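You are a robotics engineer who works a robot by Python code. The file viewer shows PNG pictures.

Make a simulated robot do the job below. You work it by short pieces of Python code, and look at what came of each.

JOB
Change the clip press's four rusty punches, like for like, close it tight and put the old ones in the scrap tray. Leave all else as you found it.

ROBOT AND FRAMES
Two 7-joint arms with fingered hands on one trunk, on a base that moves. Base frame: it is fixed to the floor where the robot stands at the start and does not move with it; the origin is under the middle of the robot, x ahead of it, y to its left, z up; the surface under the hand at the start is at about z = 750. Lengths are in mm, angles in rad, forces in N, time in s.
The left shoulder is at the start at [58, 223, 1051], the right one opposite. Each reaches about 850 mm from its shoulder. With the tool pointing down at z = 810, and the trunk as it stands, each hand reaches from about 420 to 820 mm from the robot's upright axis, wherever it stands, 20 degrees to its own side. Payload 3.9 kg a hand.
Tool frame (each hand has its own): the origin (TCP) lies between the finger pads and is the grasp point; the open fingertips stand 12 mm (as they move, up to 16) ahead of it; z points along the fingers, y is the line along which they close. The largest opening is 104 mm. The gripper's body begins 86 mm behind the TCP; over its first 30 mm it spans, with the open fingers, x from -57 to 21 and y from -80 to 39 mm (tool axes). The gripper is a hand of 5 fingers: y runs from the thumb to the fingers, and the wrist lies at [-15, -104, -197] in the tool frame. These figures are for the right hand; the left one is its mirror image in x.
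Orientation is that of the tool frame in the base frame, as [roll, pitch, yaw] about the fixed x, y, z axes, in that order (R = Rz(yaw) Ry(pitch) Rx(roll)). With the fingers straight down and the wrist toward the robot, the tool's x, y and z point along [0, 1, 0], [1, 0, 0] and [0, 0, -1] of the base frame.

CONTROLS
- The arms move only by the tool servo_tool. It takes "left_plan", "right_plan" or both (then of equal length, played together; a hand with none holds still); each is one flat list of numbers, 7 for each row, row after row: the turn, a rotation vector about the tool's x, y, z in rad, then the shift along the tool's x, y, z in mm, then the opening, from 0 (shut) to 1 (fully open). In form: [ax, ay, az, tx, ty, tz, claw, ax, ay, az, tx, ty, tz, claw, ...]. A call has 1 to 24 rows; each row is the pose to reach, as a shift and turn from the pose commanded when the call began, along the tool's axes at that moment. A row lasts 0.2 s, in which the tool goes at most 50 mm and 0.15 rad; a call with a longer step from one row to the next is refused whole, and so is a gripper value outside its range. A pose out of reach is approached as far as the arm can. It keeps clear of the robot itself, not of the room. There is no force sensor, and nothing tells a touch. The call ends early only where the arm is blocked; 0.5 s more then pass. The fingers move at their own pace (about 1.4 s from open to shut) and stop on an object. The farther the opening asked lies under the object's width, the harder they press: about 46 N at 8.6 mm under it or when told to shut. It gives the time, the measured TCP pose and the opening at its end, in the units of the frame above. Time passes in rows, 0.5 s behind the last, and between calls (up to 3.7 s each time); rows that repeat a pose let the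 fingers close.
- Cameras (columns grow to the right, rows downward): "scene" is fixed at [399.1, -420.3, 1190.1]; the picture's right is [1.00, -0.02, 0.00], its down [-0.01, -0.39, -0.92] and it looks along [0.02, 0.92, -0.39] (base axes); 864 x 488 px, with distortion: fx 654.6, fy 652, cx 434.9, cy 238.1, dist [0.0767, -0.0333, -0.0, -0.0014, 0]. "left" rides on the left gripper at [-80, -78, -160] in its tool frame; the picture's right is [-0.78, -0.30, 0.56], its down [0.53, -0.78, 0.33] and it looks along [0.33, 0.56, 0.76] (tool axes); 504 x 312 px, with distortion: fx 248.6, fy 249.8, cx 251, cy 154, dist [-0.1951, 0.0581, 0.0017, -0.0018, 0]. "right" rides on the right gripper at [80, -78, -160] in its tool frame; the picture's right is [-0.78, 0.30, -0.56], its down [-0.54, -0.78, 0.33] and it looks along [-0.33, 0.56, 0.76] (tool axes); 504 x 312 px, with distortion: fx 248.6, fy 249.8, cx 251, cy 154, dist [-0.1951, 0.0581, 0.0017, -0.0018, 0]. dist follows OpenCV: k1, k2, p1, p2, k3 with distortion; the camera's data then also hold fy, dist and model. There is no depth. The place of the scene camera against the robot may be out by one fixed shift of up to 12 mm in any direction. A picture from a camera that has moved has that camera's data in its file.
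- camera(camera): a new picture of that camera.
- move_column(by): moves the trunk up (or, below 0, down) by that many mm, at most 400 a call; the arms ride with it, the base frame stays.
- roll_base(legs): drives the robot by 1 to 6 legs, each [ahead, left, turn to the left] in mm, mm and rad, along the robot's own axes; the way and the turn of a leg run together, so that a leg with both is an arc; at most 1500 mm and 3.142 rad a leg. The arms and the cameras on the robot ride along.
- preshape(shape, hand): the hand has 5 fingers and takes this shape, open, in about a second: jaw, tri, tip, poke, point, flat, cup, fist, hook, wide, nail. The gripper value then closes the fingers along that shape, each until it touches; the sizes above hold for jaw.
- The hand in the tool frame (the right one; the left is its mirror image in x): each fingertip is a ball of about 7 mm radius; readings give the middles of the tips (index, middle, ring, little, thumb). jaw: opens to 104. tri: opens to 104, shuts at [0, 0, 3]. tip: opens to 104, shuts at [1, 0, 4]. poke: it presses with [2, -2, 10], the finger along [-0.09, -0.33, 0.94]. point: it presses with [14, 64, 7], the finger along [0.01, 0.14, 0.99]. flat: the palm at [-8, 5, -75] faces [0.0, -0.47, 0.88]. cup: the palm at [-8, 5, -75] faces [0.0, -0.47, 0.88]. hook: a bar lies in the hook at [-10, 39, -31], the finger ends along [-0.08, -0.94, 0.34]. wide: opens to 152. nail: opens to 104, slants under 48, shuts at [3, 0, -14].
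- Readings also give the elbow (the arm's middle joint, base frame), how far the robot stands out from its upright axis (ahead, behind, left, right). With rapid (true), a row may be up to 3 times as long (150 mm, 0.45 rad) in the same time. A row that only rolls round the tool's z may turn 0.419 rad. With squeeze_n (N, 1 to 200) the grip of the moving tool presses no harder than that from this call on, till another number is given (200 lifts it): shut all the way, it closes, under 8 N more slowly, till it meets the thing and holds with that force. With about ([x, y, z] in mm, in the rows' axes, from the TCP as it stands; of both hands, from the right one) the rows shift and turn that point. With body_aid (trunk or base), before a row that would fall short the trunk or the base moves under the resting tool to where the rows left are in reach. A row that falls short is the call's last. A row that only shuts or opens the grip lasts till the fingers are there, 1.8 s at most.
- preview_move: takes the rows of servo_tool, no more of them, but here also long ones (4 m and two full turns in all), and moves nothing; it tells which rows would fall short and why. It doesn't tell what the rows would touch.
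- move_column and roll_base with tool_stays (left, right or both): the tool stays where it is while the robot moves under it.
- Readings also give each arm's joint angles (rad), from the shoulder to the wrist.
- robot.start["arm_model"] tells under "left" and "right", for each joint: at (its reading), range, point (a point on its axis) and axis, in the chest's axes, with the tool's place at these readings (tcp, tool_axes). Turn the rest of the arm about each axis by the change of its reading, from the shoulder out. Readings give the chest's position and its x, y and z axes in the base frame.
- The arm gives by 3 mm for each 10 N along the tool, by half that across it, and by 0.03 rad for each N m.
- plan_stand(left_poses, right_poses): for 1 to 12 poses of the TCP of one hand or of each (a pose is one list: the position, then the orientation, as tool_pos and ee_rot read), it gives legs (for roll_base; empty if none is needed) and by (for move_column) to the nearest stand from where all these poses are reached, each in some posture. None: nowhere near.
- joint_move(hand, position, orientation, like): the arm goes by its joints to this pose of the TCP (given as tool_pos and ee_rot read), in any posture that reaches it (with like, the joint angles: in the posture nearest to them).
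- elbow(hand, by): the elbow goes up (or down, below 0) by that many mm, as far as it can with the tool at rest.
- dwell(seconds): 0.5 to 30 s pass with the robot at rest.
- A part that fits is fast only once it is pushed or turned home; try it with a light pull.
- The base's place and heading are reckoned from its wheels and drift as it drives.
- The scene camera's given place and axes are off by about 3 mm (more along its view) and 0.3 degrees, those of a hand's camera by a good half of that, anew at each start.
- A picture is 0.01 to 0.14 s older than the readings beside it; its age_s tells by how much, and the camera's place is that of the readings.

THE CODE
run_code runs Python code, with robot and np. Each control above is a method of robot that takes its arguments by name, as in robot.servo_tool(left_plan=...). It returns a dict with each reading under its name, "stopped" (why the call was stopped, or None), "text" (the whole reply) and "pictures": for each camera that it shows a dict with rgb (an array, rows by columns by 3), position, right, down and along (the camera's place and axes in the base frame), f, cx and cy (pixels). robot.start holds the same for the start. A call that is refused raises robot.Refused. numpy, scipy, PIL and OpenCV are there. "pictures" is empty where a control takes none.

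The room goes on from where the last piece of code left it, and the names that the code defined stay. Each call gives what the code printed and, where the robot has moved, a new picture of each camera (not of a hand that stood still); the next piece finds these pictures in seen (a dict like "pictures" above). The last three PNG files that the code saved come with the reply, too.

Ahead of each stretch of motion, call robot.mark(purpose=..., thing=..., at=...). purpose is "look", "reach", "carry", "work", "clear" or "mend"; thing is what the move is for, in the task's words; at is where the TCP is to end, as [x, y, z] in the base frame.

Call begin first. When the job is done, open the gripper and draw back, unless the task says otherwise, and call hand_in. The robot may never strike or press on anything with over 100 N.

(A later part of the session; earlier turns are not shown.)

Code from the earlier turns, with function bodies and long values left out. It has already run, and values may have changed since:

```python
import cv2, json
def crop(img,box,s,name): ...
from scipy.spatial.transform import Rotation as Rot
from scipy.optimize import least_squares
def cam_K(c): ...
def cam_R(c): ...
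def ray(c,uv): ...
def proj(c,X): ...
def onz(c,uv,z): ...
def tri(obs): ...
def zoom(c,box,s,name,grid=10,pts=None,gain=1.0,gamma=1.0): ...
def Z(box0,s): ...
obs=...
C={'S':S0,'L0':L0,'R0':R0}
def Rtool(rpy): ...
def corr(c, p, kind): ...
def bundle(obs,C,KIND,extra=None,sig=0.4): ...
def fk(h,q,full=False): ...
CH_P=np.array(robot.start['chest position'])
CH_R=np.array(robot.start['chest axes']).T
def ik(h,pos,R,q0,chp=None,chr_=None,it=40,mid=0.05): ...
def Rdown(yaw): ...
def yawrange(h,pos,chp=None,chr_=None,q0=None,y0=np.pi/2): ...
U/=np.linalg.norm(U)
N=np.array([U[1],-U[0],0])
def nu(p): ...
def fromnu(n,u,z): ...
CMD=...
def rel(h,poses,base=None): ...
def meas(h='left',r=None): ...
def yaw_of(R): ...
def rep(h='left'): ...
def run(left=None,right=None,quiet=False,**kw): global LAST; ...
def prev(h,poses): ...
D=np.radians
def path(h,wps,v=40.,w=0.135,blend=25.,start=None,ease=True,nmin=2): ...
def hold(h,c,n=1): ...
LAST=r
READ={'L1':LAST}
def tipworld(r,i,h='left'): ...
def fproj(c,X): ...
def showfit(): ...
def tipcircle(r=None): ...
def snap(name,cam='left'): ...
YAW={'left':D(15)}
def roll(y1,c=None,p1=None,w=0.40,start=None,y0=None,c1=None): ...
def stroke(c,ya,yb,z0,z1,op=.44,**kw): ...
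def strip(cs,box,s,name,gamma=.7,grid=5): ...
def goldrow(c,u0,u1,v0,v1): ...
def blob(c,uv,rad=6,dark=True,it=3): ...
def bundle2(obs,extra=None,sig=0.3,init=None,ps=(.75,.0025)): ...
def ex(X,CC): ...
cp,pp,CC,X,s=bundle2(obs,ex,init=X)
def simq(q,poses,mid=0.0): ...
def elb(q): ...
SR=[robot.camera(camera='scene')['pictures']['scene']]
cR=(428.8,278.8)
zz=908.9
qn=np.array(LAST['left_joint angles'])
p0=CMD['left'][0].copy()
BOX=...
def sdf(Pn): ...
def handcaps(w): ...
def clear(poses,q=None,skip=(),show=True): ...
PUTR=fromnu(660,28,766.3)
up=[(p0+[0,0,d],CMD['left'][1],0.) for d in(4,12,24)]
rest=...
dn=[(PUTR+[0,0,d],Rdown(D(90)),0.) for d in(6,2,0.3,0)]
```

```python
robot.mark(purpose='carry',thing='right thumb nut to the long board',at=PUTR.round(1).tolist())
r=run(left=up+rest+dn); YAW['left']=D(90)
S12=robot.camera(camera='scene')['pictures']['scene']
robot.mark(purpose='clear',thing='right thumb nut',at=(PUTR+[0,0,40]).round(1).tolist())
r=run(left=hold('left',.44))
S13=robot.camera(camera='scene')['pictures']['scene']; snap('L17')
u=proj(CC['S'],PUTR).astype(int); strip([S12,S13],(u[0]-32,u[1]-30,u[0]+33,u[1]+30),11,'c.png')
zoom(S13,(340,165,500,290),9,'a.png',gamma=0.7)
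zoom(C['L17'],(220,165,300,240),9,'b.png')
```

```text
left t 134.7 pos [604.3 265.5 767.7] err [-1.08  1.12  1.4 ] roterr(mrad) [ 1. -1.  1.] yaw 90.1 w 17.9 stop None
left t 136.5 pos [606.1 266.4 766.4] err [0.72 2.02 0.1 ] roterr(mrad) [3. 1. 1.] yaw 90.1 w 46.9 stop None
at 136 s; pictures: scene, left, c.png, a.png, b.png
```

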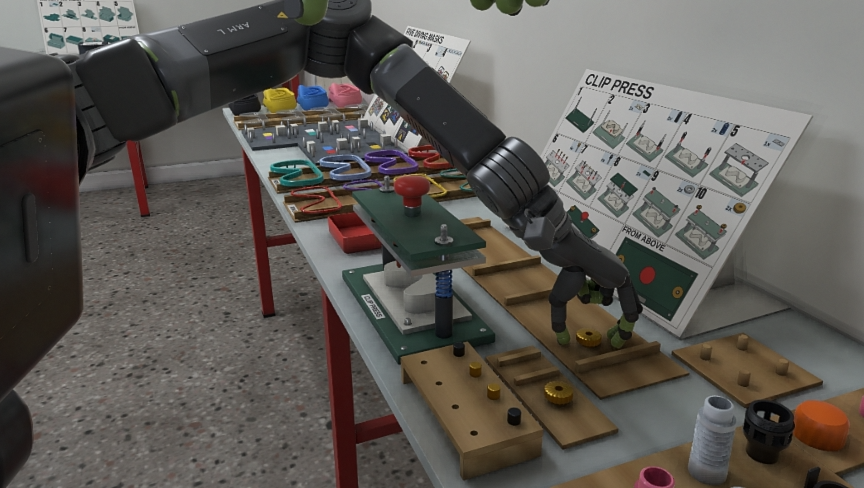

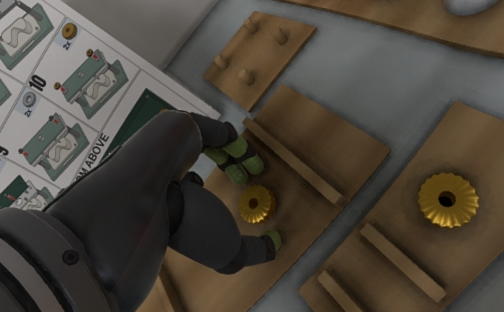

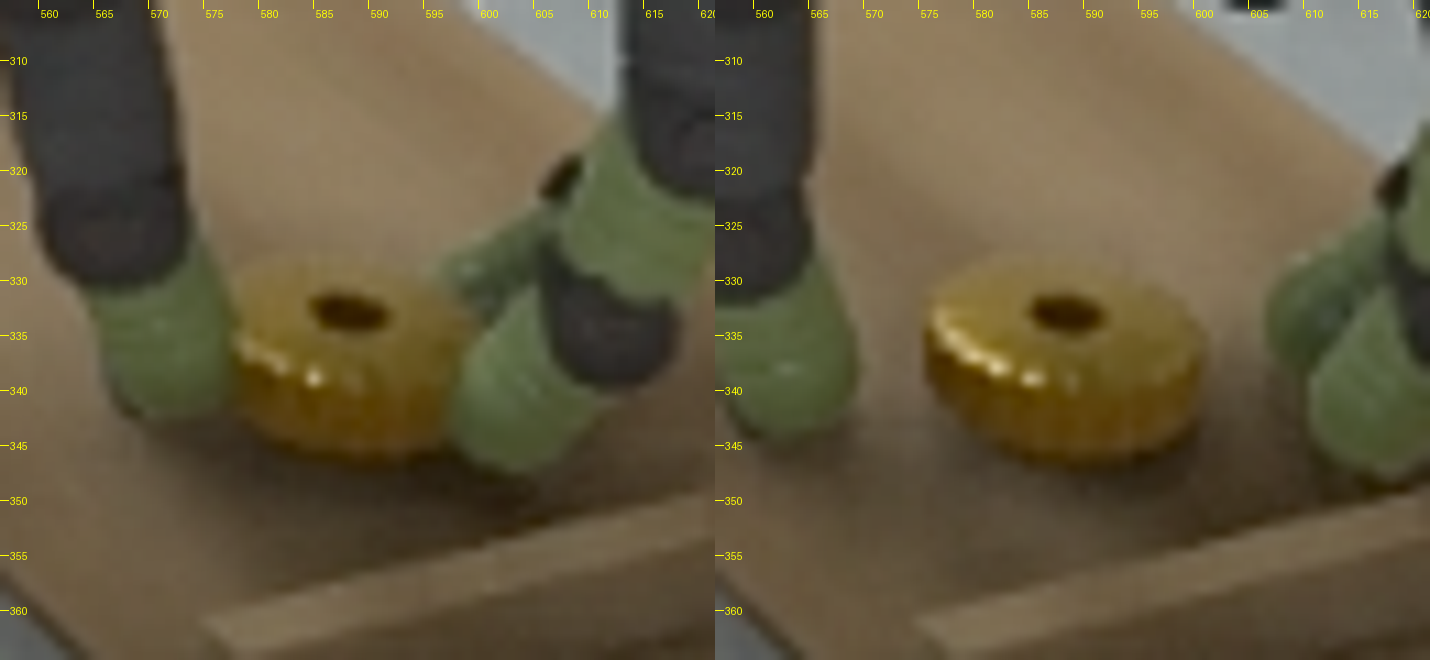

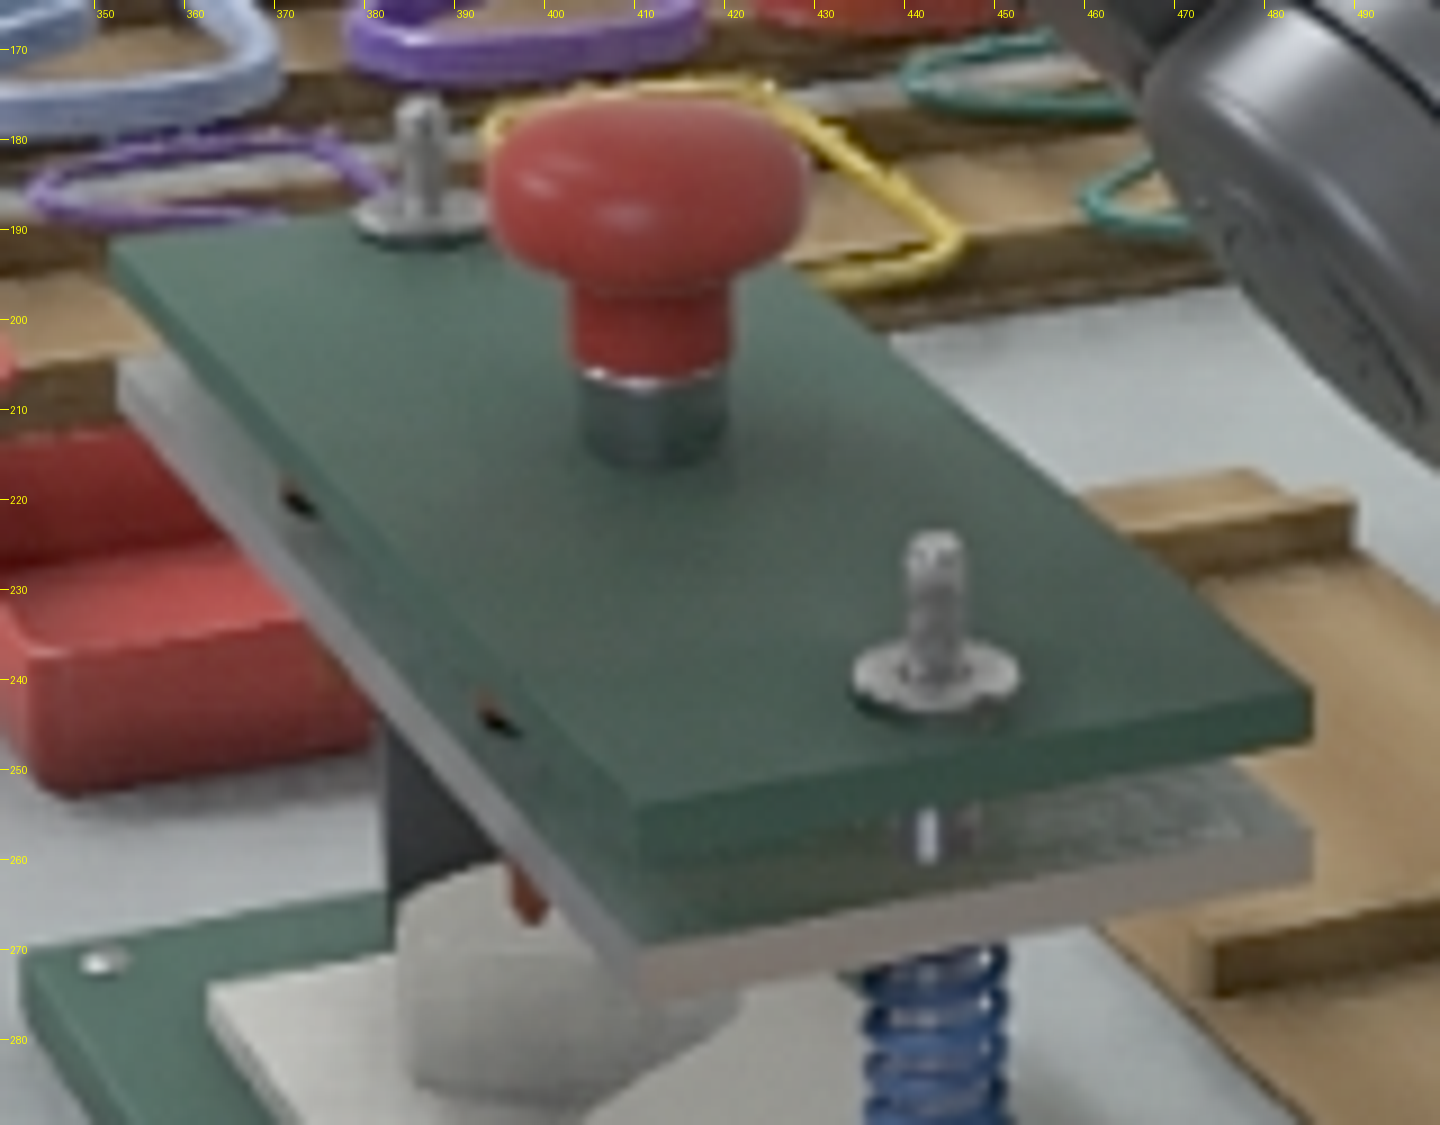

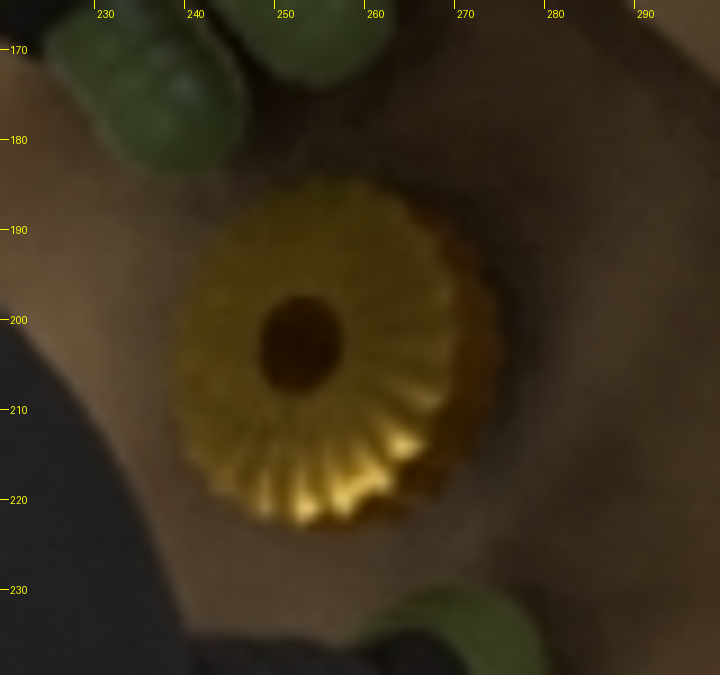

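```python
YP=np.arctan2(U[1],U[0]); print(np.degrees(YP))
KN=np.r_[((X['studL']+X['studR'])/2)[:2],926.0]; print(KN)
ps=path('left',[(PUTR+[0,0,50],Rdown(D(92)),.48),(fromnu(620,90,960),Rdown(D(100)),.62),(KN+[0,0,62],Rdown(YP),.62),(KN+[0,0,8],None,.62),(KN,None,.62)],blend=45)
q=clear(ps)
BD=fromnu(671,342,812)
ps2=path('left',[(KN+[0,0,50],None,.45),(BD+[0,0,160],None,.45),(BD,None,.45)],start=ps[-1]); clear(ps2,q,skip=('knob',))
print(prev('left',ps))
```

```text
111.16262147322294
[392.86 374.46 926.  ]
rows 13 q_end [-0.28  1.56  0.75  2.37  1.19 -1.53  1.13] elbow [  74.  551. 1052.] max ik err 0.0 [(('thumb', 'knob'), 12, 12), (('index', 'knob'), 13, 12), (('ring', 'knob'), 17, 12), (('index2', 'knob'), 20, 12), (('mid', 'knob'), 20, 12)]
rows 12 q_end [-0.61  1.69  0.56  1.61  1.26 -0.8   0.67] elbow [ 103.  547. 1073.] max ik err 0.0 [(('index', 'plates'), 55, 0), (('thumb', 'plates'), 61, 0), (('thumb2', 'plates'), 64, 10), (('adapt', 'plates'), 66, 11), (('cam', 'plates'), 72, 11)]
every row is in reach
left fingertips at the last pose, as now bent (base frame): [[424.0, 379.0, 922.0], [418.0, 394.0, 921.0], [377.0, 397.0, 981.0], [372.0, 407.0, 988.0], [364.0, 365.0, 922.0]]
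at 136 s; pictures: scene
```

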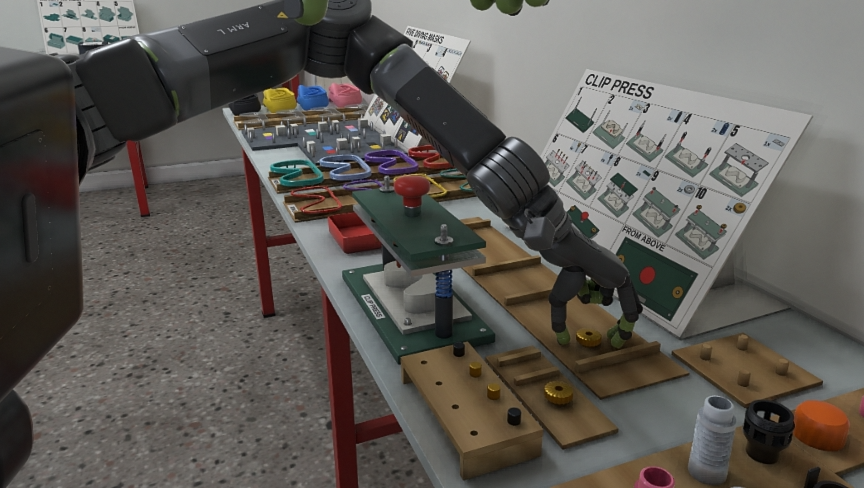

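```python
robot.mark(purpose='reach',thing='red knob of the top plate',at=KN.round(1).tolist())
r=run(left=ps); YAW['left']=YP; print(r['left_joint angles'],r['left_fingertips'])
snap('L18'); zoom(C['L18'],(200,60,450,290),6,'a.png')
S14=robot.camera(camera='scene')['pictures']['scene']; zoom(S14,(340,130,500,270),9,'c.png',gamma=0.7)
```

```text
left t 139.5 pos [394.  376.  924.4] err [ 1.14  1.54 -1.6 ] roterr(mrad) [-4. -2. -1.] yaw 111.1 w 62.1 stop None
[-0.244, 1.545, 0.73, 2.368, 1.194, -1.531, 1.117] [[-8.4, 39.3, 3.7], [7.1, 38.3, 3.7], [24.5, -7.2, -55.9], [36.4, -7.8, -61.5], [0.1, -39.8, 3.0]]
at 140 s; pictures: scene, left, a.png, c.png
```

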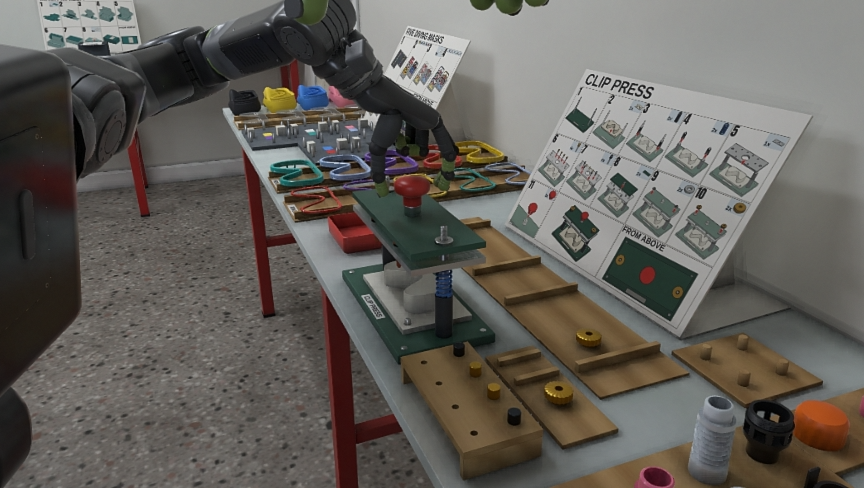

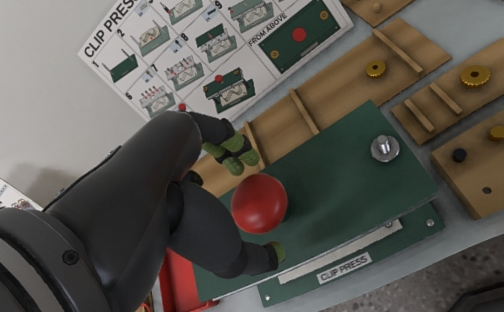

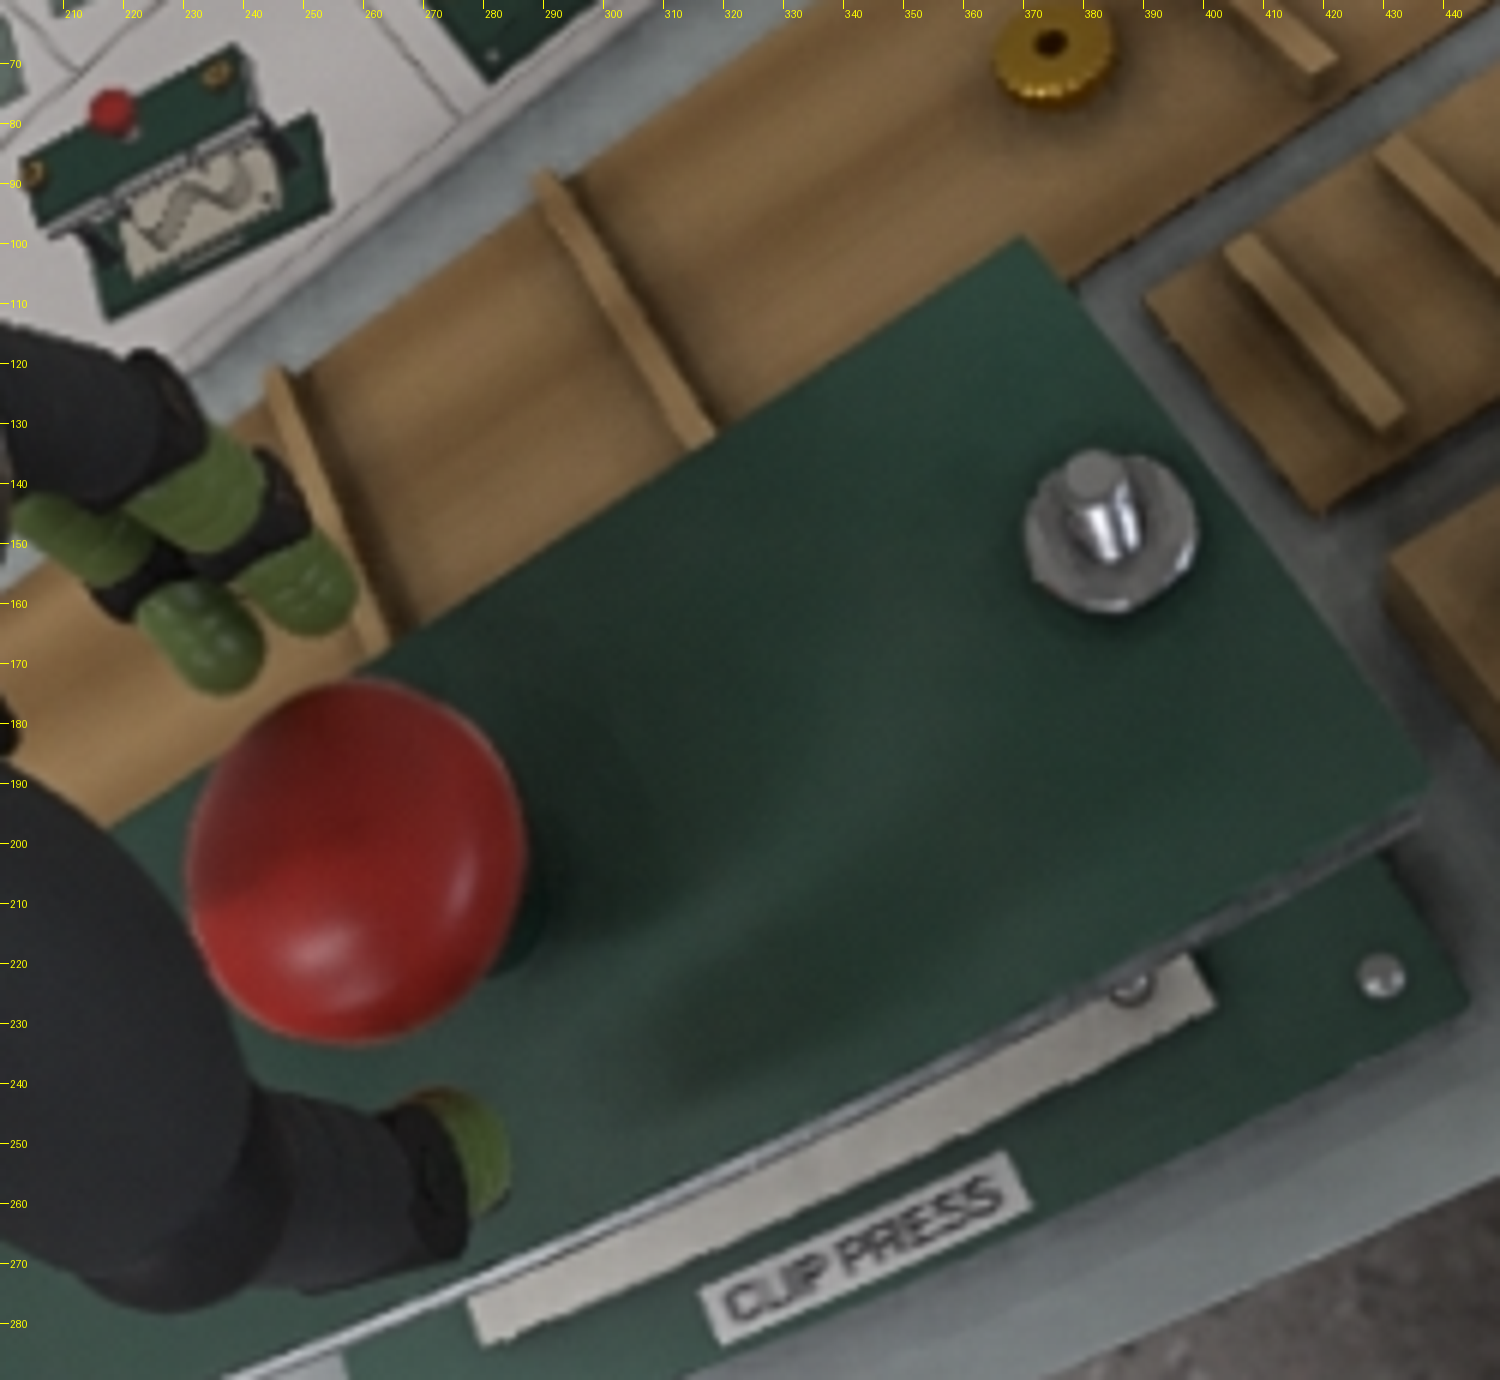

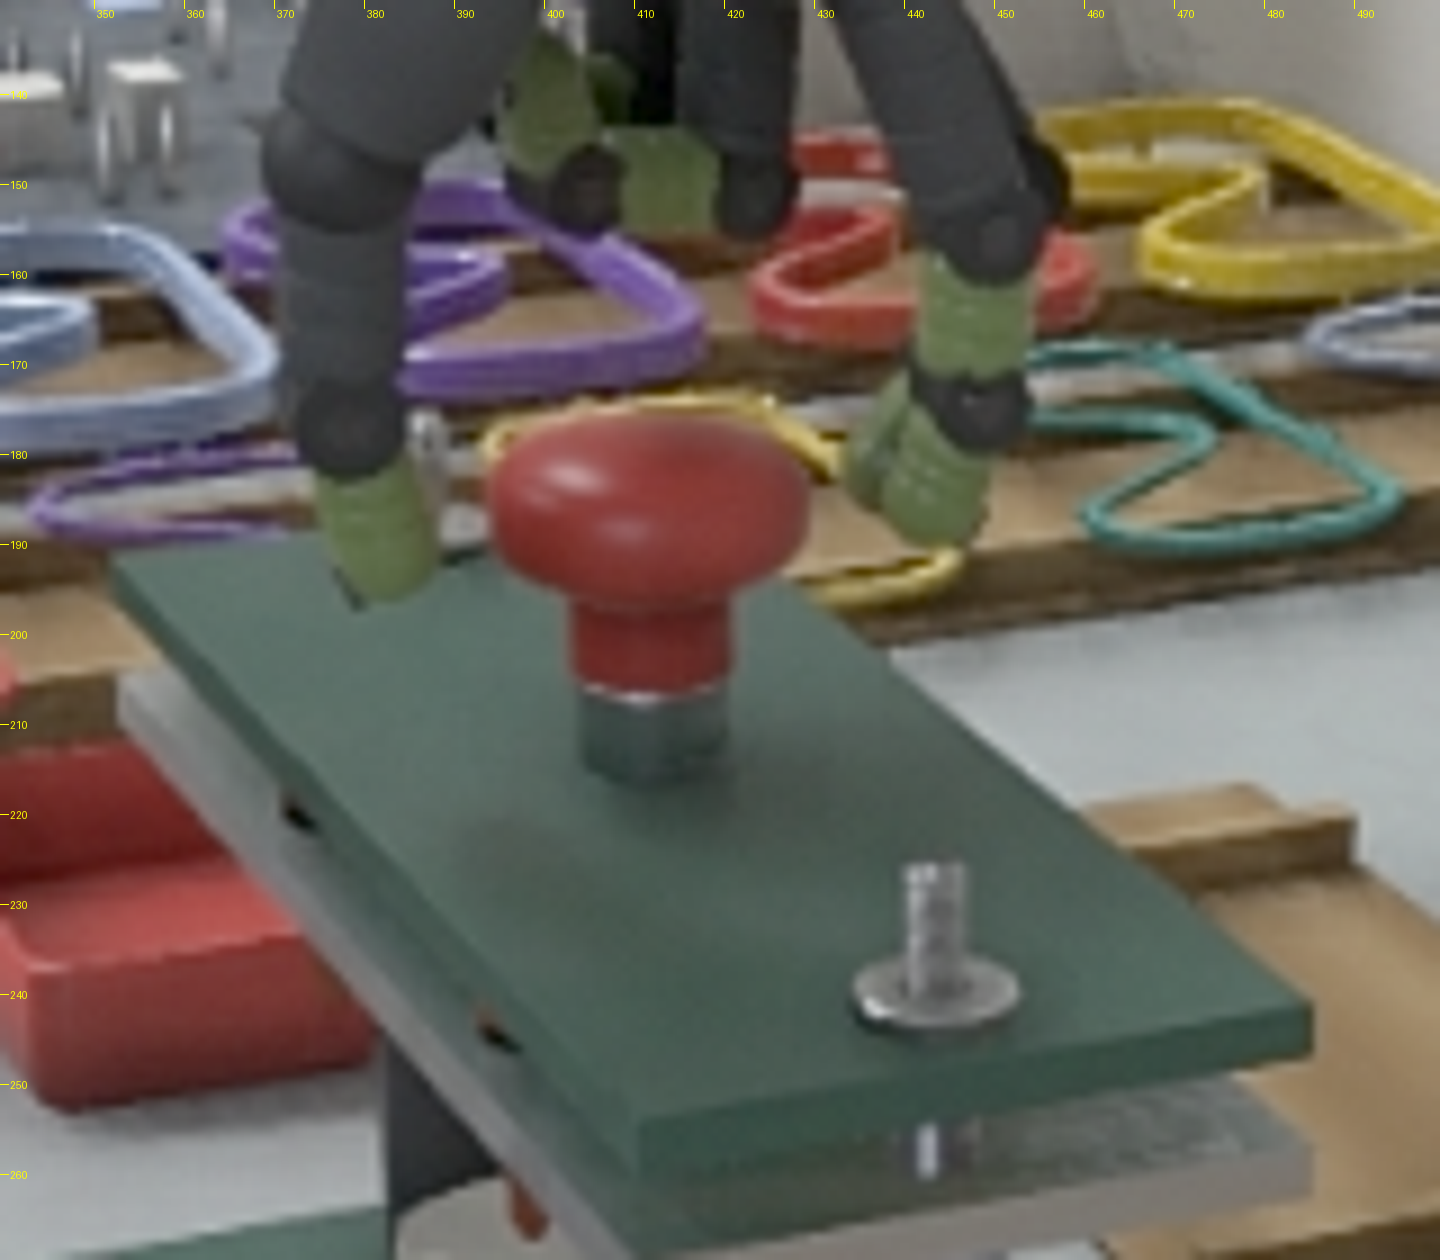

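```python
a18=Z((200,60),6)
obs['studR']+=[('L18',a18(1092,474))]; obs['topBR']+=[('L18',a18(1023,235))]; obs['topFR']+=[('L18',a18(1435,772))]
obs['scrFR']+=[('L18',tuple(blob(C['L18'],a18(1381,976),6)))]; obs['dieFR']+=[('L18',a18(1216,1005))]; obs['dieFL']+=[('L18',a18(481,1347))]
obs['scrFL']+=[('L18',tuple(blob(C['L18'],proj(corr(C['L18'],cp['left'],0),X['scrFL']),6)))]
obs['knob']+=[('L18',a18(356,860))]
obs['hole0']+=[('L18',tuple(blob(C['L18'],(486.5,189.5),7)))]
nRs=blob(S13,(588,333),5.5); print(nRs)
obs['nutRput']=[('L18',a18(1051,43)),('L17',Z((220,165),9)(301,345)),('S',(588.1,333.0))]
obs['nutLput']=[('L18',tuple(blob(C['L18'],(476,76),4))),('L17',tuple(blob(C['L17'],(447.5,199),10))),('L11',Z((220,165),9)(1021-720,312)),('S',Z((530,360),11)(1033-715,311))]
obs['lb1']+=[('L17',(390,149.3))]; obs['sb2']+=[('L17',(456.3,100.5))]
cp,pp,CC,X,s=bundle2(obs,ex,init=X); showfit()
CAMP=np.array([-80,-78,-160.])
def toolpose(name):
    """hand pose in the world, from the fitted camera pose"""
    p,R=meas('left',READ[name]); c0=corr(C[name],cp['left'],0); c1=CC[name]
    dR=cam_R(c1).T@cam_R(c0); return c1['position']+dR@(p-c0['position']),dR@R
p,R=toolpose('L18'); print(p,CMD['left'][0],'knob in tool',R.T@(X['knob']-p))
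```

```text
[588.74 334.34]
scene [3.39 3.69 5.16] [-0.3  0.5  7.5]
left [ 0.64 -1.61  0.96] [-2.6  3.  -1.7]
right [ 0.35  0.65 -2.33] [-0.8  0.4 -1.9]
L0 [-0.72 -0.49 -0.06] [ 1.3 -0.6 -0.9]
L1 [ 0.34 -0.36 -0.22] [ 1.   0.6 -0.3]
L11 [ 0.04  0.46 -0.08] [-0.9  0.1 -0. ]
L17 [ 0.22 -0.59  0.21] [-0.2 -0.7 -1.2]
L18 [0.28 0.55 0.48] [-0.2 -1.2  0.2]
L2 [-0.68 -0.2  -0.1 ] [-2.6 -0.1 -0.3]
L4 [-0.61  0.25 -0.18] [-0.2 -0.7 -0.5]
L6 [ 0.19 -0.29 -0.04] [-0.   0.9  0.6]
L8 [ 0.34  0.25 -0.23] [-1.   1.4  0.1]
L9 [0.26 0.85 0.31] [-0.4  1.9  1.2]
R0 [ 0.06  0.11 -0.18] [-0.5  0.3 -1.3]
rms 0.6263106508901316
topFR [392.01 247.42 886.19] [454.9   89.21 886.19] [('L0', [-0.6, -0.4])]
topBR [478.71 280.69 886.17] [547.76  88.94 886.17] []
topFL [307.09 466.62 886.18] [454.84 324.29 886.18] []
studR [429.37 278.98 908.43] [501.13 105.15 908.43] [('L2', [-0.6, 0.1])]
studL [356.6  469.96 908.33] [502.21 309.53 908.33] []
knob [392.99 373.79 924.59] [501.43 206.71 924.59] []
scrFL [300.11 459.74 765.24] [445.84 320.4  765.24] []
scrFR [380.52 248.38 765.22] [444.53  94.25 765.22] []
scrBR [478.25 285.75 765.21] [549.16  93.82 765.21] []
dieFL [318.79 436.42 770.94] [454.84 291.9  770.94] []
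dieFR [379.12 278.53 770.96] [454.11 122.88 770.96] []
sb1 [535.59  85.22 755.15] [ 530.24 -113.88  755.15] [('S', [0.5, -0.7])]
sb2 [595.37 107.51 755.36] [ 594.03 -114.68  755.36] []
lb1 [592.56 161.75 753.19] [610.99 -63.08 753.19] []
lb2 [702.75 203.36 753.25] [728.78 -64.06 753.25] []
hole0 [403.93 190.93 782.4 ] [445.61  32.23 782.4 ] []
hole1 [419.13 151.64 782.41] [445.61  -9.9  782.41] []
hole2 [434.14 112.23 782.38] [445.38 -52.07 782.38] []
hole3 [448.74  73.23 782.42] [444.91 -93.71 782.42] []
new0 [443.08 205.59 793.5 ] [487.42  31.77 793.5 ] []
new1 [458.07 166.75 793.62] [487.38  -9.87 793.62] []
new2 [473.33 127.28 793.63] [487.36 -52.19 793.63] []
new3 [488.12  88.15 793.61] [487.03 -94.01 793.61] []
nutLtop [356.61 469.98 904.66] [502.23 309.54 904.66] [('S', [0.6, -0.4])]
nutRtop [429.39 278.97 904.81] [501.15 105.14 904.81] []
scrBL [397.52 497.25 765.29] [550.23 320.21 765.29] []
held9 [546.25 153.91 799.87] [564.98 -53.67 799.87] []
nutRput [604.33 265.79 769.46] [659.52  29.69 769.46] []
nutLput [544.98 154.17 771.4 ] [563.89 -52.97 771.4 ] []
[393.64 376.32 923.8 ] [392.86 374.46 926.  ] knob in tool [-2.12 -1.51 -0.79]
at 140 s; pictures: none, as the robot has not moved
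```

```python
KG=KN+[-.5,-1.6,1.2]; RP=Rdown(YP)
r=run(left=[(KG,RP,.55),(KG,RP,0.)],squeeze_n=30); print(r['left_fingertips'],tipcircle())
snap('L19'); S15=robot.camera(camera='scene')['pictures']['scene']
robot.mark(purpose='carry',thing='top plate with its washers, off the studs',at=fromnu(671,342,812).round(1).tolist())
r=run(left=[(KG+[0,0,d],RP,0.) for d in(1.5,4,7,10)]); print(r['left_fingertips'])
snap('L20'); S16=robot.camera(camera='scene')['pictures']['scene']
zoom(C['L20'],(200,60,450,290),6,'a.png')
zoom(S16,(340,140,500,290),9,'c.png',gamma=0.7)
```

```text
left t 141.4 pos [393.8 375.4 926.1] err [ 1.44  2.54 -1.1 ] roterr(mrad) [-5. -1. -1.] yaw 111.1 w 35.1 stop None
[[-8.1, 24.4, 4.8], [9.2, 25.7, 1.8], [25.6, -7.2, -60.3], [35.2, -8.3, -66.2], [0.6, -27.7, 2.4]] (array([ 2.48, -0.61]), np.float64(27.1550585826792), array([392.34, 377.48, 923.09]))
left t 143.3 pos [393.6 375.7 936.2] err [ 1.24  2.84 -1.  ] roterr(mrad) [-4. -2.  1.] yaw 111.2 w 32.3 stop None
[[-8.7, 24.7, 4.5], [8.1, 25.5, 4.0], [25.5, -3.2, -65.3], [36.7, -6.0, -70.0], [0.6, -27.7, 2.4]]
at 143 s; pictures: scene, left, a.png, c.png
```

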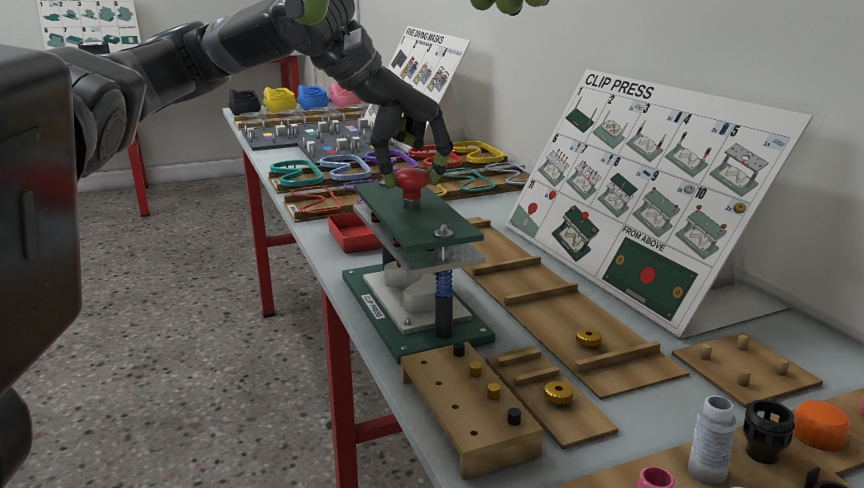

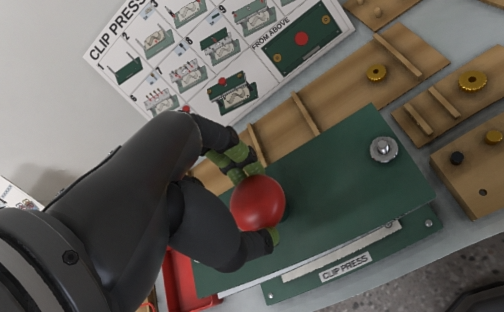

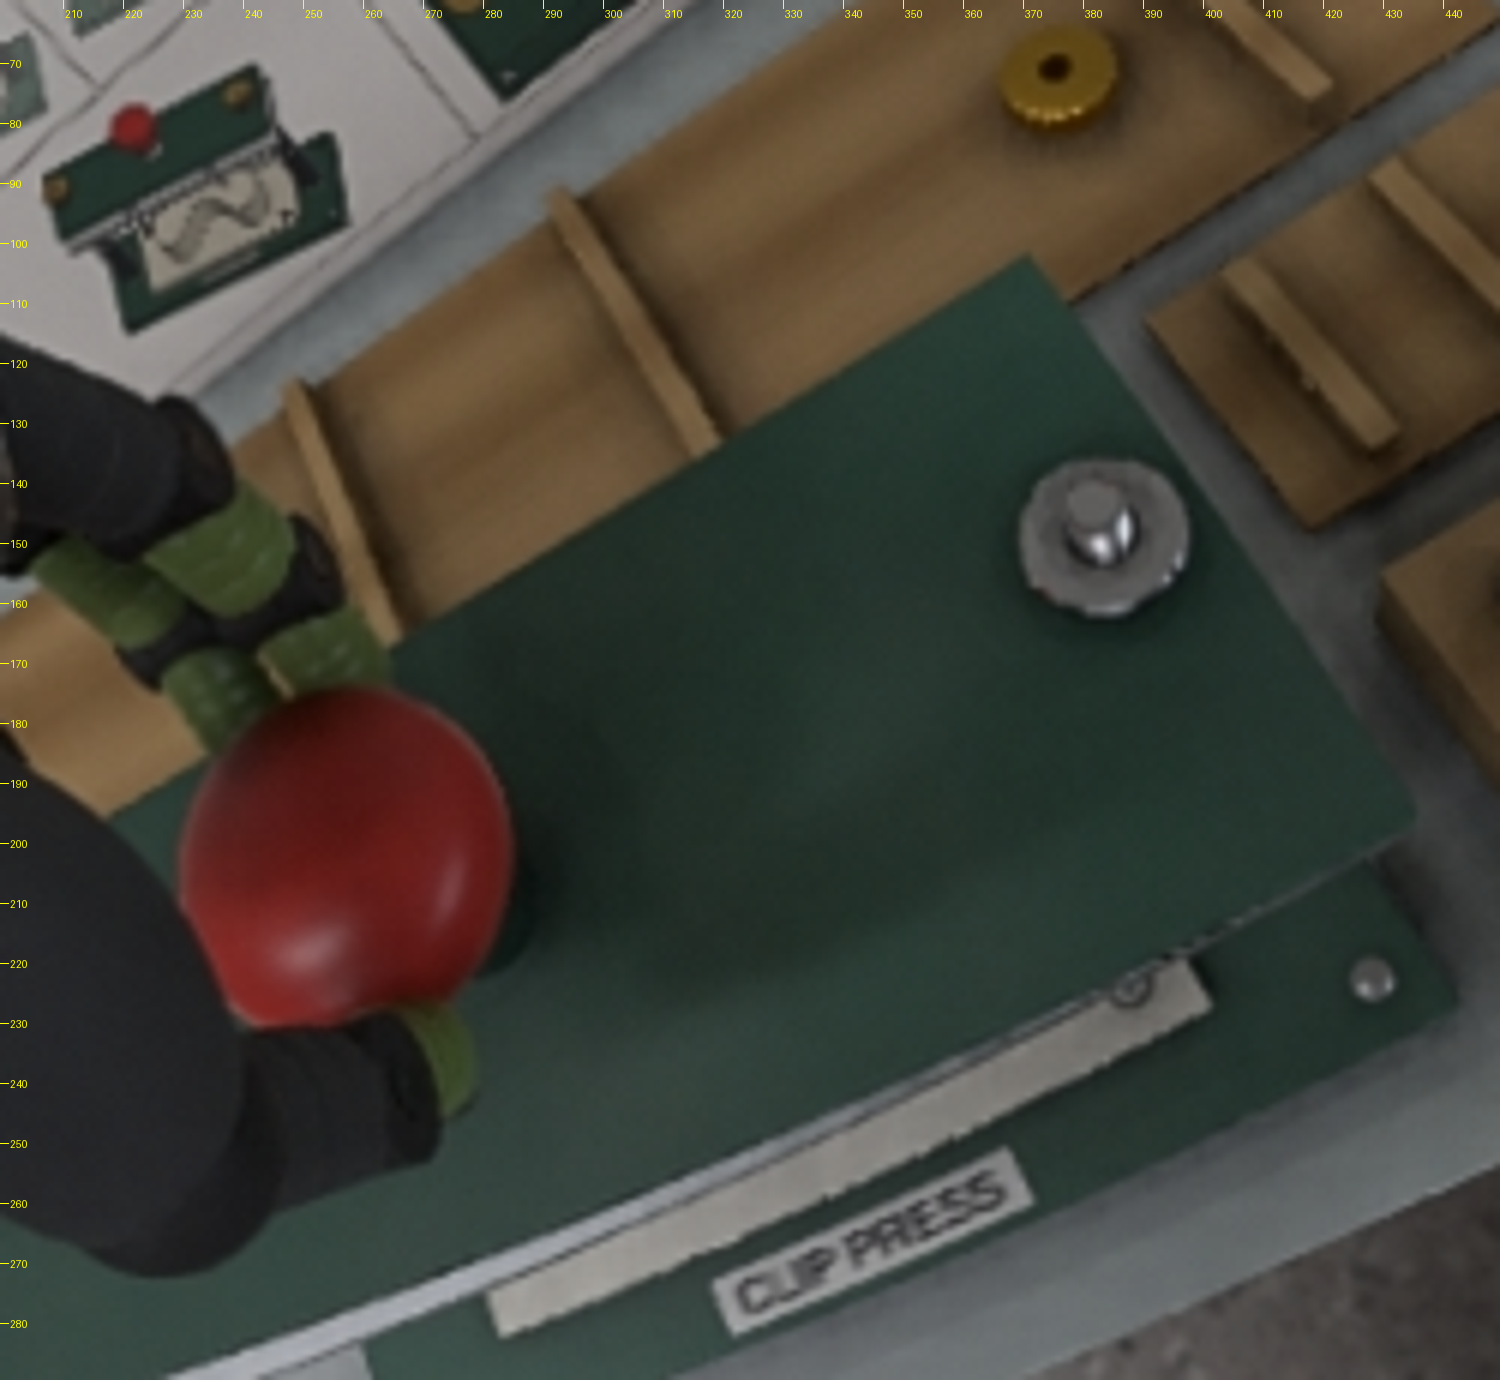

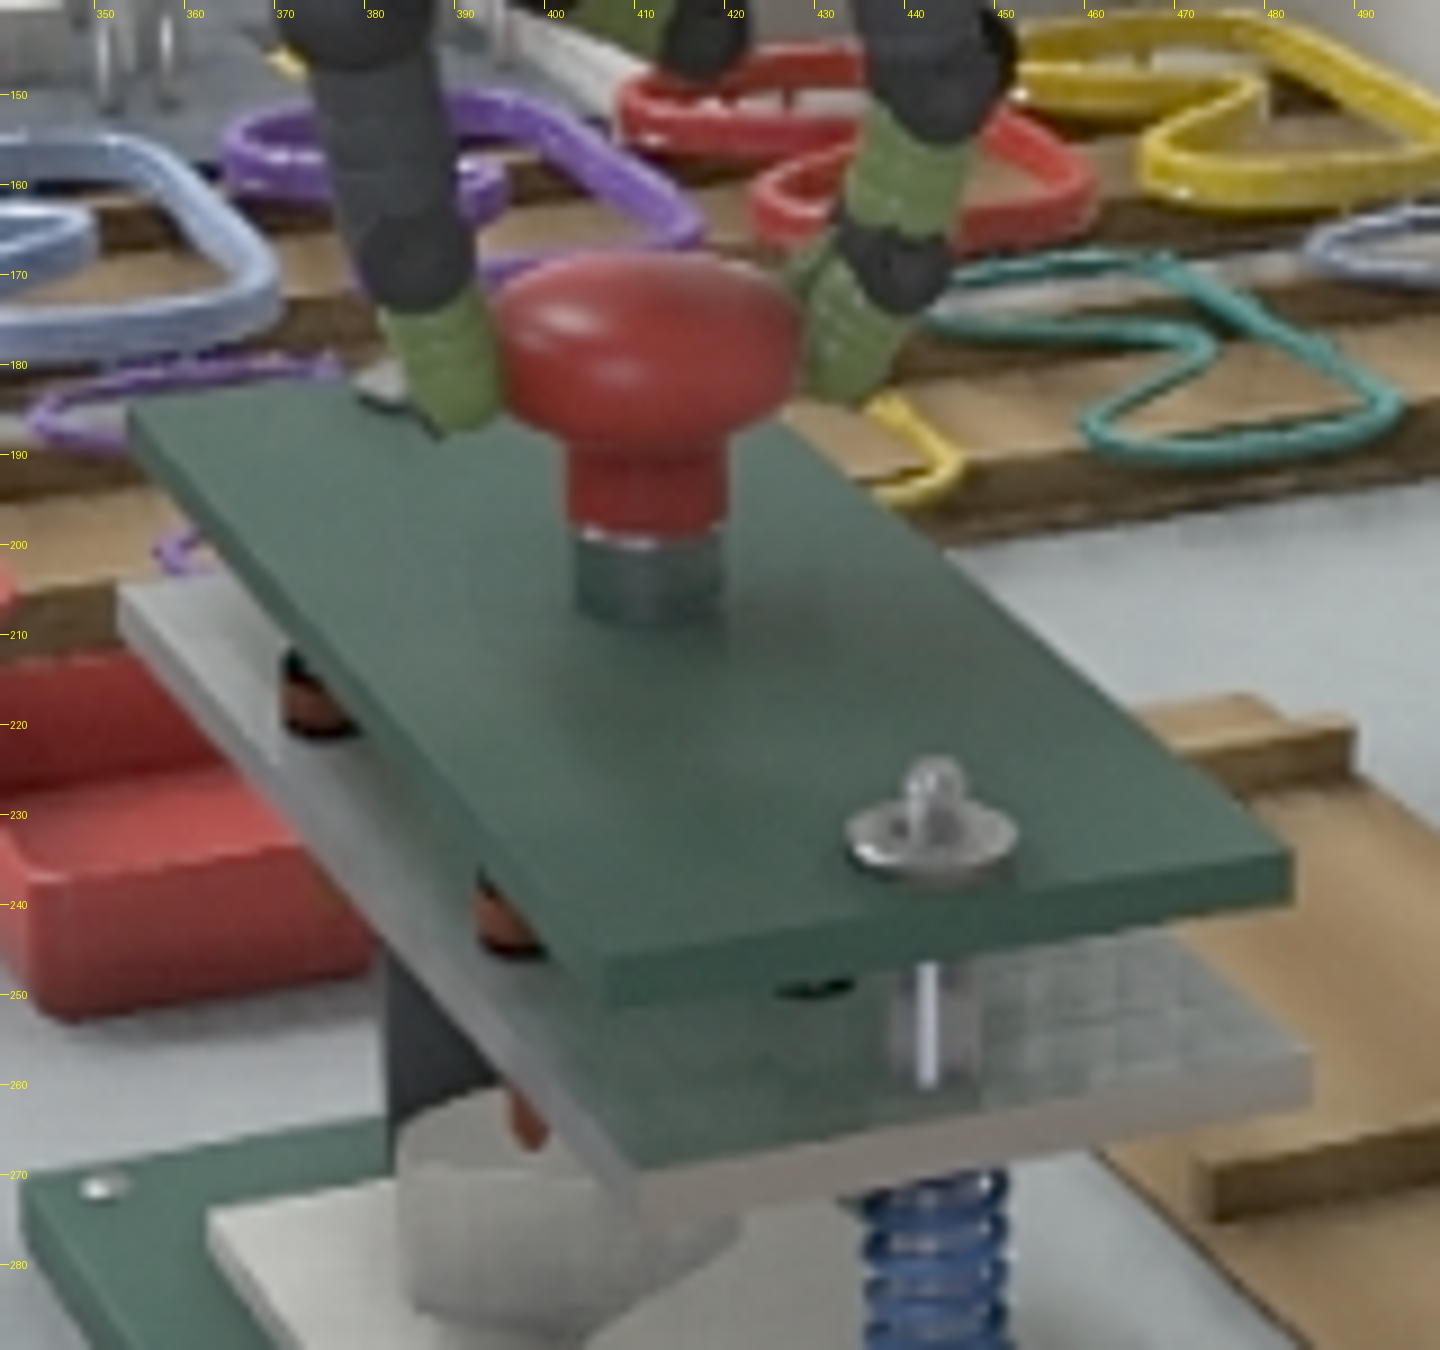

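```python
from scipy.ndimage import map_coordinates, gaussian_filter
def samp(img,uv): 
    uv=np.asarray(uv); return np.stack([map_coordinates(img[...,k],[uv[...,1],uv[...,0]],order=3,mode='nearest') for k in range(3)],-1)
def edge_search(c,P3,T3,rng=3.,img=None):
    """subpixel edge near each projected point, along the picture normal"""
    img=np.asarray(c['rgb'],float) if img is None else img
    p=fproj(c,P3); t=fproj(c,P3+T3*.5)-p; t/=np.linalg.norm(t,axis=1)[:,None]; n=np.c_[-t[:,1],t[:,0]]
    ss=np.arange(-rng-1,rng+1.01,.25)
    G=p[:,None,None,:]+ss[None,:,None,None]*n[:,None,None,:]+np.array([-1,0,1.])[None,None,:,None]*t[:,None,None,:]
    v=samp(img,G).mean(2); g=np.linalg.norm(v[:,4:]-v[:,:-4],axis=2); s2=ss[2:-2]
    k=np.clip(g.argmax(1),1,len(s2)-2); i=np.arange(len(k))
    a,b,d=g[i,k-1],g[i,k],g[i,k+1]; off=s2[k]+.25*np.clip(.5*(a-d)/(a-2*b+d-1e-9),-1,1)
    ok=(g.argmax(1)==k)&(p[:,0]>3)&(p[:,1]>3)&(p[:,0]<img.shape[1]-4)&(p[:,1]<img.shape[0]-4)
    return p+off[:,None]*n,n,b*ok
# picture pose from fixed things, by matching flat patches against a fitted picture
def patchobs(ref,c,Xp,half=9.,step=.75,srch=5.,ax=None):
    e1,e2=(N,U) if ax is None else ax
    def grab(cam,h):
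        g=np.arange(-round(h/step),round(h/step)+1)*step; A,B=np.meshgrid(g,g)
        Q=Xp+A[...,None]*e1+B[...,None]*e2; uv=fproj(cam,Q.reshape(-1,3)); H,W=cam['rgb'].shape[:2]
        if uv.min()<1 or uv[:,0].max()>W-2 or uv[:,1].max()>H-2: return None
        return samp(np.asarray(cam['rgb'],float),uv.reshape(*A.shape,2)).astype(np.float32)
    T=grab(ref,half); I=grab(c,half+srch)
    if T is None or I is None: return None,0
    m=cv2.matchTemplate(I,T,cv2.TM_CCOEFF_NORMED); j,i=np.unravel_index(m.argmax(),m.shape)
    if not(0<i<m.shape[1]-1 and 0<j<m.shape[0]-1): return None,0
    w=m[j-1:j+2,i-1:i+2].astype(float); gx=(w[1,2]-w[1,0])/2; gy=(w[2,1]-w[0,1])/2
    Hh=np.array([[w[1,2]+w[1,0]-2*w[1,1],(w[2,2]+w[0,0]-w[0,2]-w[2,0])/4],[0,w[2,1]+w[0,1]-2*w[1,1]]]);Hh[1,0]=Hh[0,1]
    d=np.clip(-np.linalg.solve(Hh,[gx,gy]),-1,1); sh=(np.array([i,j])+d-(np.array(m.shape[::-1])-1)/2)*step
    return fproj(c,Xp+sh[0]*e1+sh[1]*e2)[0],float(m.max())
def fitpose(name,o,sig=.25,ps=(.9,.003),verbose=True):
    """o: list of (3D point, pixel)"""
    P3=np.array([a for a,b in o]);uv=np.array([b for a,b in o])
    f=lambda x:np.r_[((fproj(corr(C[name],cp['left']+x,0),P3)-uv)/sig).ravel(),x/np.array([ps[0]]*3+[ps[1]]*3)]
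    s_=least_squares(f,np.zeros(6),x_scale=[1,1,1,.002,.002,.002],loss='soft_l1')
    CC[name]=corr(C[name],cp['left']+s_.x,0); e=np.linalg.norm(fproj(CC[name],P3)-uv,axis=1)
    if verbose: print(name,'n',len(o),'median px %.2f max %.2f'%(np.median(e),e.max()),'tool',toolpose(name)[0])
    return e
FEAT=[]  # (ref picture, 3D point, half size, axes)
def addfeat(ref,uv,z,half=9.): FEAT.append((ref,onz(CC[ref],uv,z),half,None))
def register(name,feats=None,thr=.85,**kw):
    c=corr(C[name],cp['left'],0)
    for it in range(2):
        o=[]
        for ref,Xp,h,ax in (FEAT if feats is None else feats):
            if ((Xp-c['position'])@c['along'])<60: continue
            uv,sc_=patchobs(CC[ref],c,Xp,h,ax=ax,srch=5. if it==0 else 3.)
            if sc_>thr: o.append((Xp,uv))
        if len(o)<2: print(name,'too few features'); CC[name]=c; return
        fitpose(name,o,verbose=it==1,**kw); c=CC[name]
for k in('scrFR','scrFL','hole0','nutRput','nutLput'): FEAT.append(('L18',X[k],8.,None))
for k in('dieFR','dieFL'): FEAT.append(('L18',X[k],7.,None))
addfeat('L18',a18(760,1290),764.5,12);addfeat('L18',a18(975,1205),764.5,12)
addfeat('L18',a18(548,180),764,10);addfeat('L18',a18(278,375),764,10);addfeat('L18',a18(1325,65),764,10)
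addfeat('L18',a18(1150,298),755.2,8);addfeat('L18',a18(1390,415),762,8);addfeat('L18',a18(1245,245),762,8)
for k in('L19','L20'): register(k)
PC=(X['topBR']+X['topFL'])/2; HL,HW=117.6,46.4
Uq=(X['studL']-X['studR']);Uq[2]=0;Uq/=np.linalg.norm(Uq);Nq=np.array([Uq[1],-Uq[0],0]); print(PC,np.degrees(np.arctan2(Uq[1],Uq[0])))
def seg(a,b,n): 
    a=np.array(a,float);b=np.array(b,float); return a+np.linspace(0,1,n)[:,None]*(b-a),np.tile((b-a)/np.linalg.norm(b-a),(n,1))
EH=[seg((HW,-HL+4,0),(HW,-25,0),20),seg((HW-4,-HL,0),(16,-HL,0),8),seg((-14,-HL,0),(-HW+4,-HL,0),8),seg((-HW,-HL+4,0),(-HW,100,0),30)]
ES=[seg((HW,-HL+3,0),(HW,-5,0),20),seg((HW-3,-HL,0),(-HW+3,-HL,0),16),seg((-HW+3,HL,0),(-14,HL,0),7),seg((-HW,-HL+5,0),(-HW,HL-5,0),24),seg((HW,-HL,-2),(HW,-HL,-6),3)]
def platepose(x):  # x: dn,du,dz, turn about n,u,z
    B=np.c_[Nq,Uq,[0,0,1.]]; return PC+B@x[:3],B@Rot.from_rotvec(x[3:]).as_matrix()
def fitplate(views,x0,rngs=(4,2.5,1.5),thr=7,show=None):
    x=np.array(x0,float)
    for rng in rngs:
        p,R=platepose(x); D_=[]
        for c,E in views:
            M=np.vstack([e[0] for e in E]);T=np.vstack([e[1] for e in E])
            uv,n,g=edge_search(c,p+M@R.T,T@R.T,rng); k=g>thr; D_.append((c,M[k],uv[k],n[k]))
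        def f(x):
            p,R=platepose(x); return np.concatenate([((fproj(c,p+M@R.T)-uv)*n).sum(1) for c,M,uv,n in D_])
        s_=least_squares(f,x,loss='cauchy',f_scale=.3,x_scale=[1,1,1,.01,.01,.01]); x=s_.x
    print('plate dn,du,dz',x[:3],'turn mrad',(x[3:]*1000).round(1),'n',len(s_.fun),'mad %.2f'%np.median(np.abs(s_.fun)))
    if show:
        for (c,M,uv,n),(box,sc_,nm) in zip(D_,show): zoom(c,box,sc_,nm,pts=uv,gamma=.7)
    return x
def SCN(pic): return corr(pic,cp['scene'],0)
x18=fitplate([(CC['L18'],EH),(SCN(S14),ES)],np.zeros(6))
x19=fitplate([(CC['L19'],EH),(SCN(S15),ES)],np.zeros(6))
x20=fitplate([(CC['L20'],EH),(SCN(S16),ES)],[0,0,10,0,0,-.033],show=[((190,90,450,312),5,'a.png'),((340,170,500,260),8,'c.png')])
```

```text
L19 n 14 median px 0.07 max 0.44 tool [393.33 375.33 925.28]
L20 n 14 median px 0.08 max 0.49 tool [393.97 375.72 934.57]
[392.9  373.66 886.17] 110.85885603489092
plate dn,du,dz [-0.97  0.32  2.41] turn mrad [ 14.2 -18.1   7. ] n 130 mad 0.27
plate dn,du,dz [-0.94  0.15  2.64] turn mrad [ 17.9 -20.9   9.5] n 129 mad 0.33
plate dn,du,dz [-1.08  2.11 12.87] turn mrad [ 23.4 -24.3 -23.1] n 124 mad 0.25
at 143 s; pictures: a.png, c.png
```

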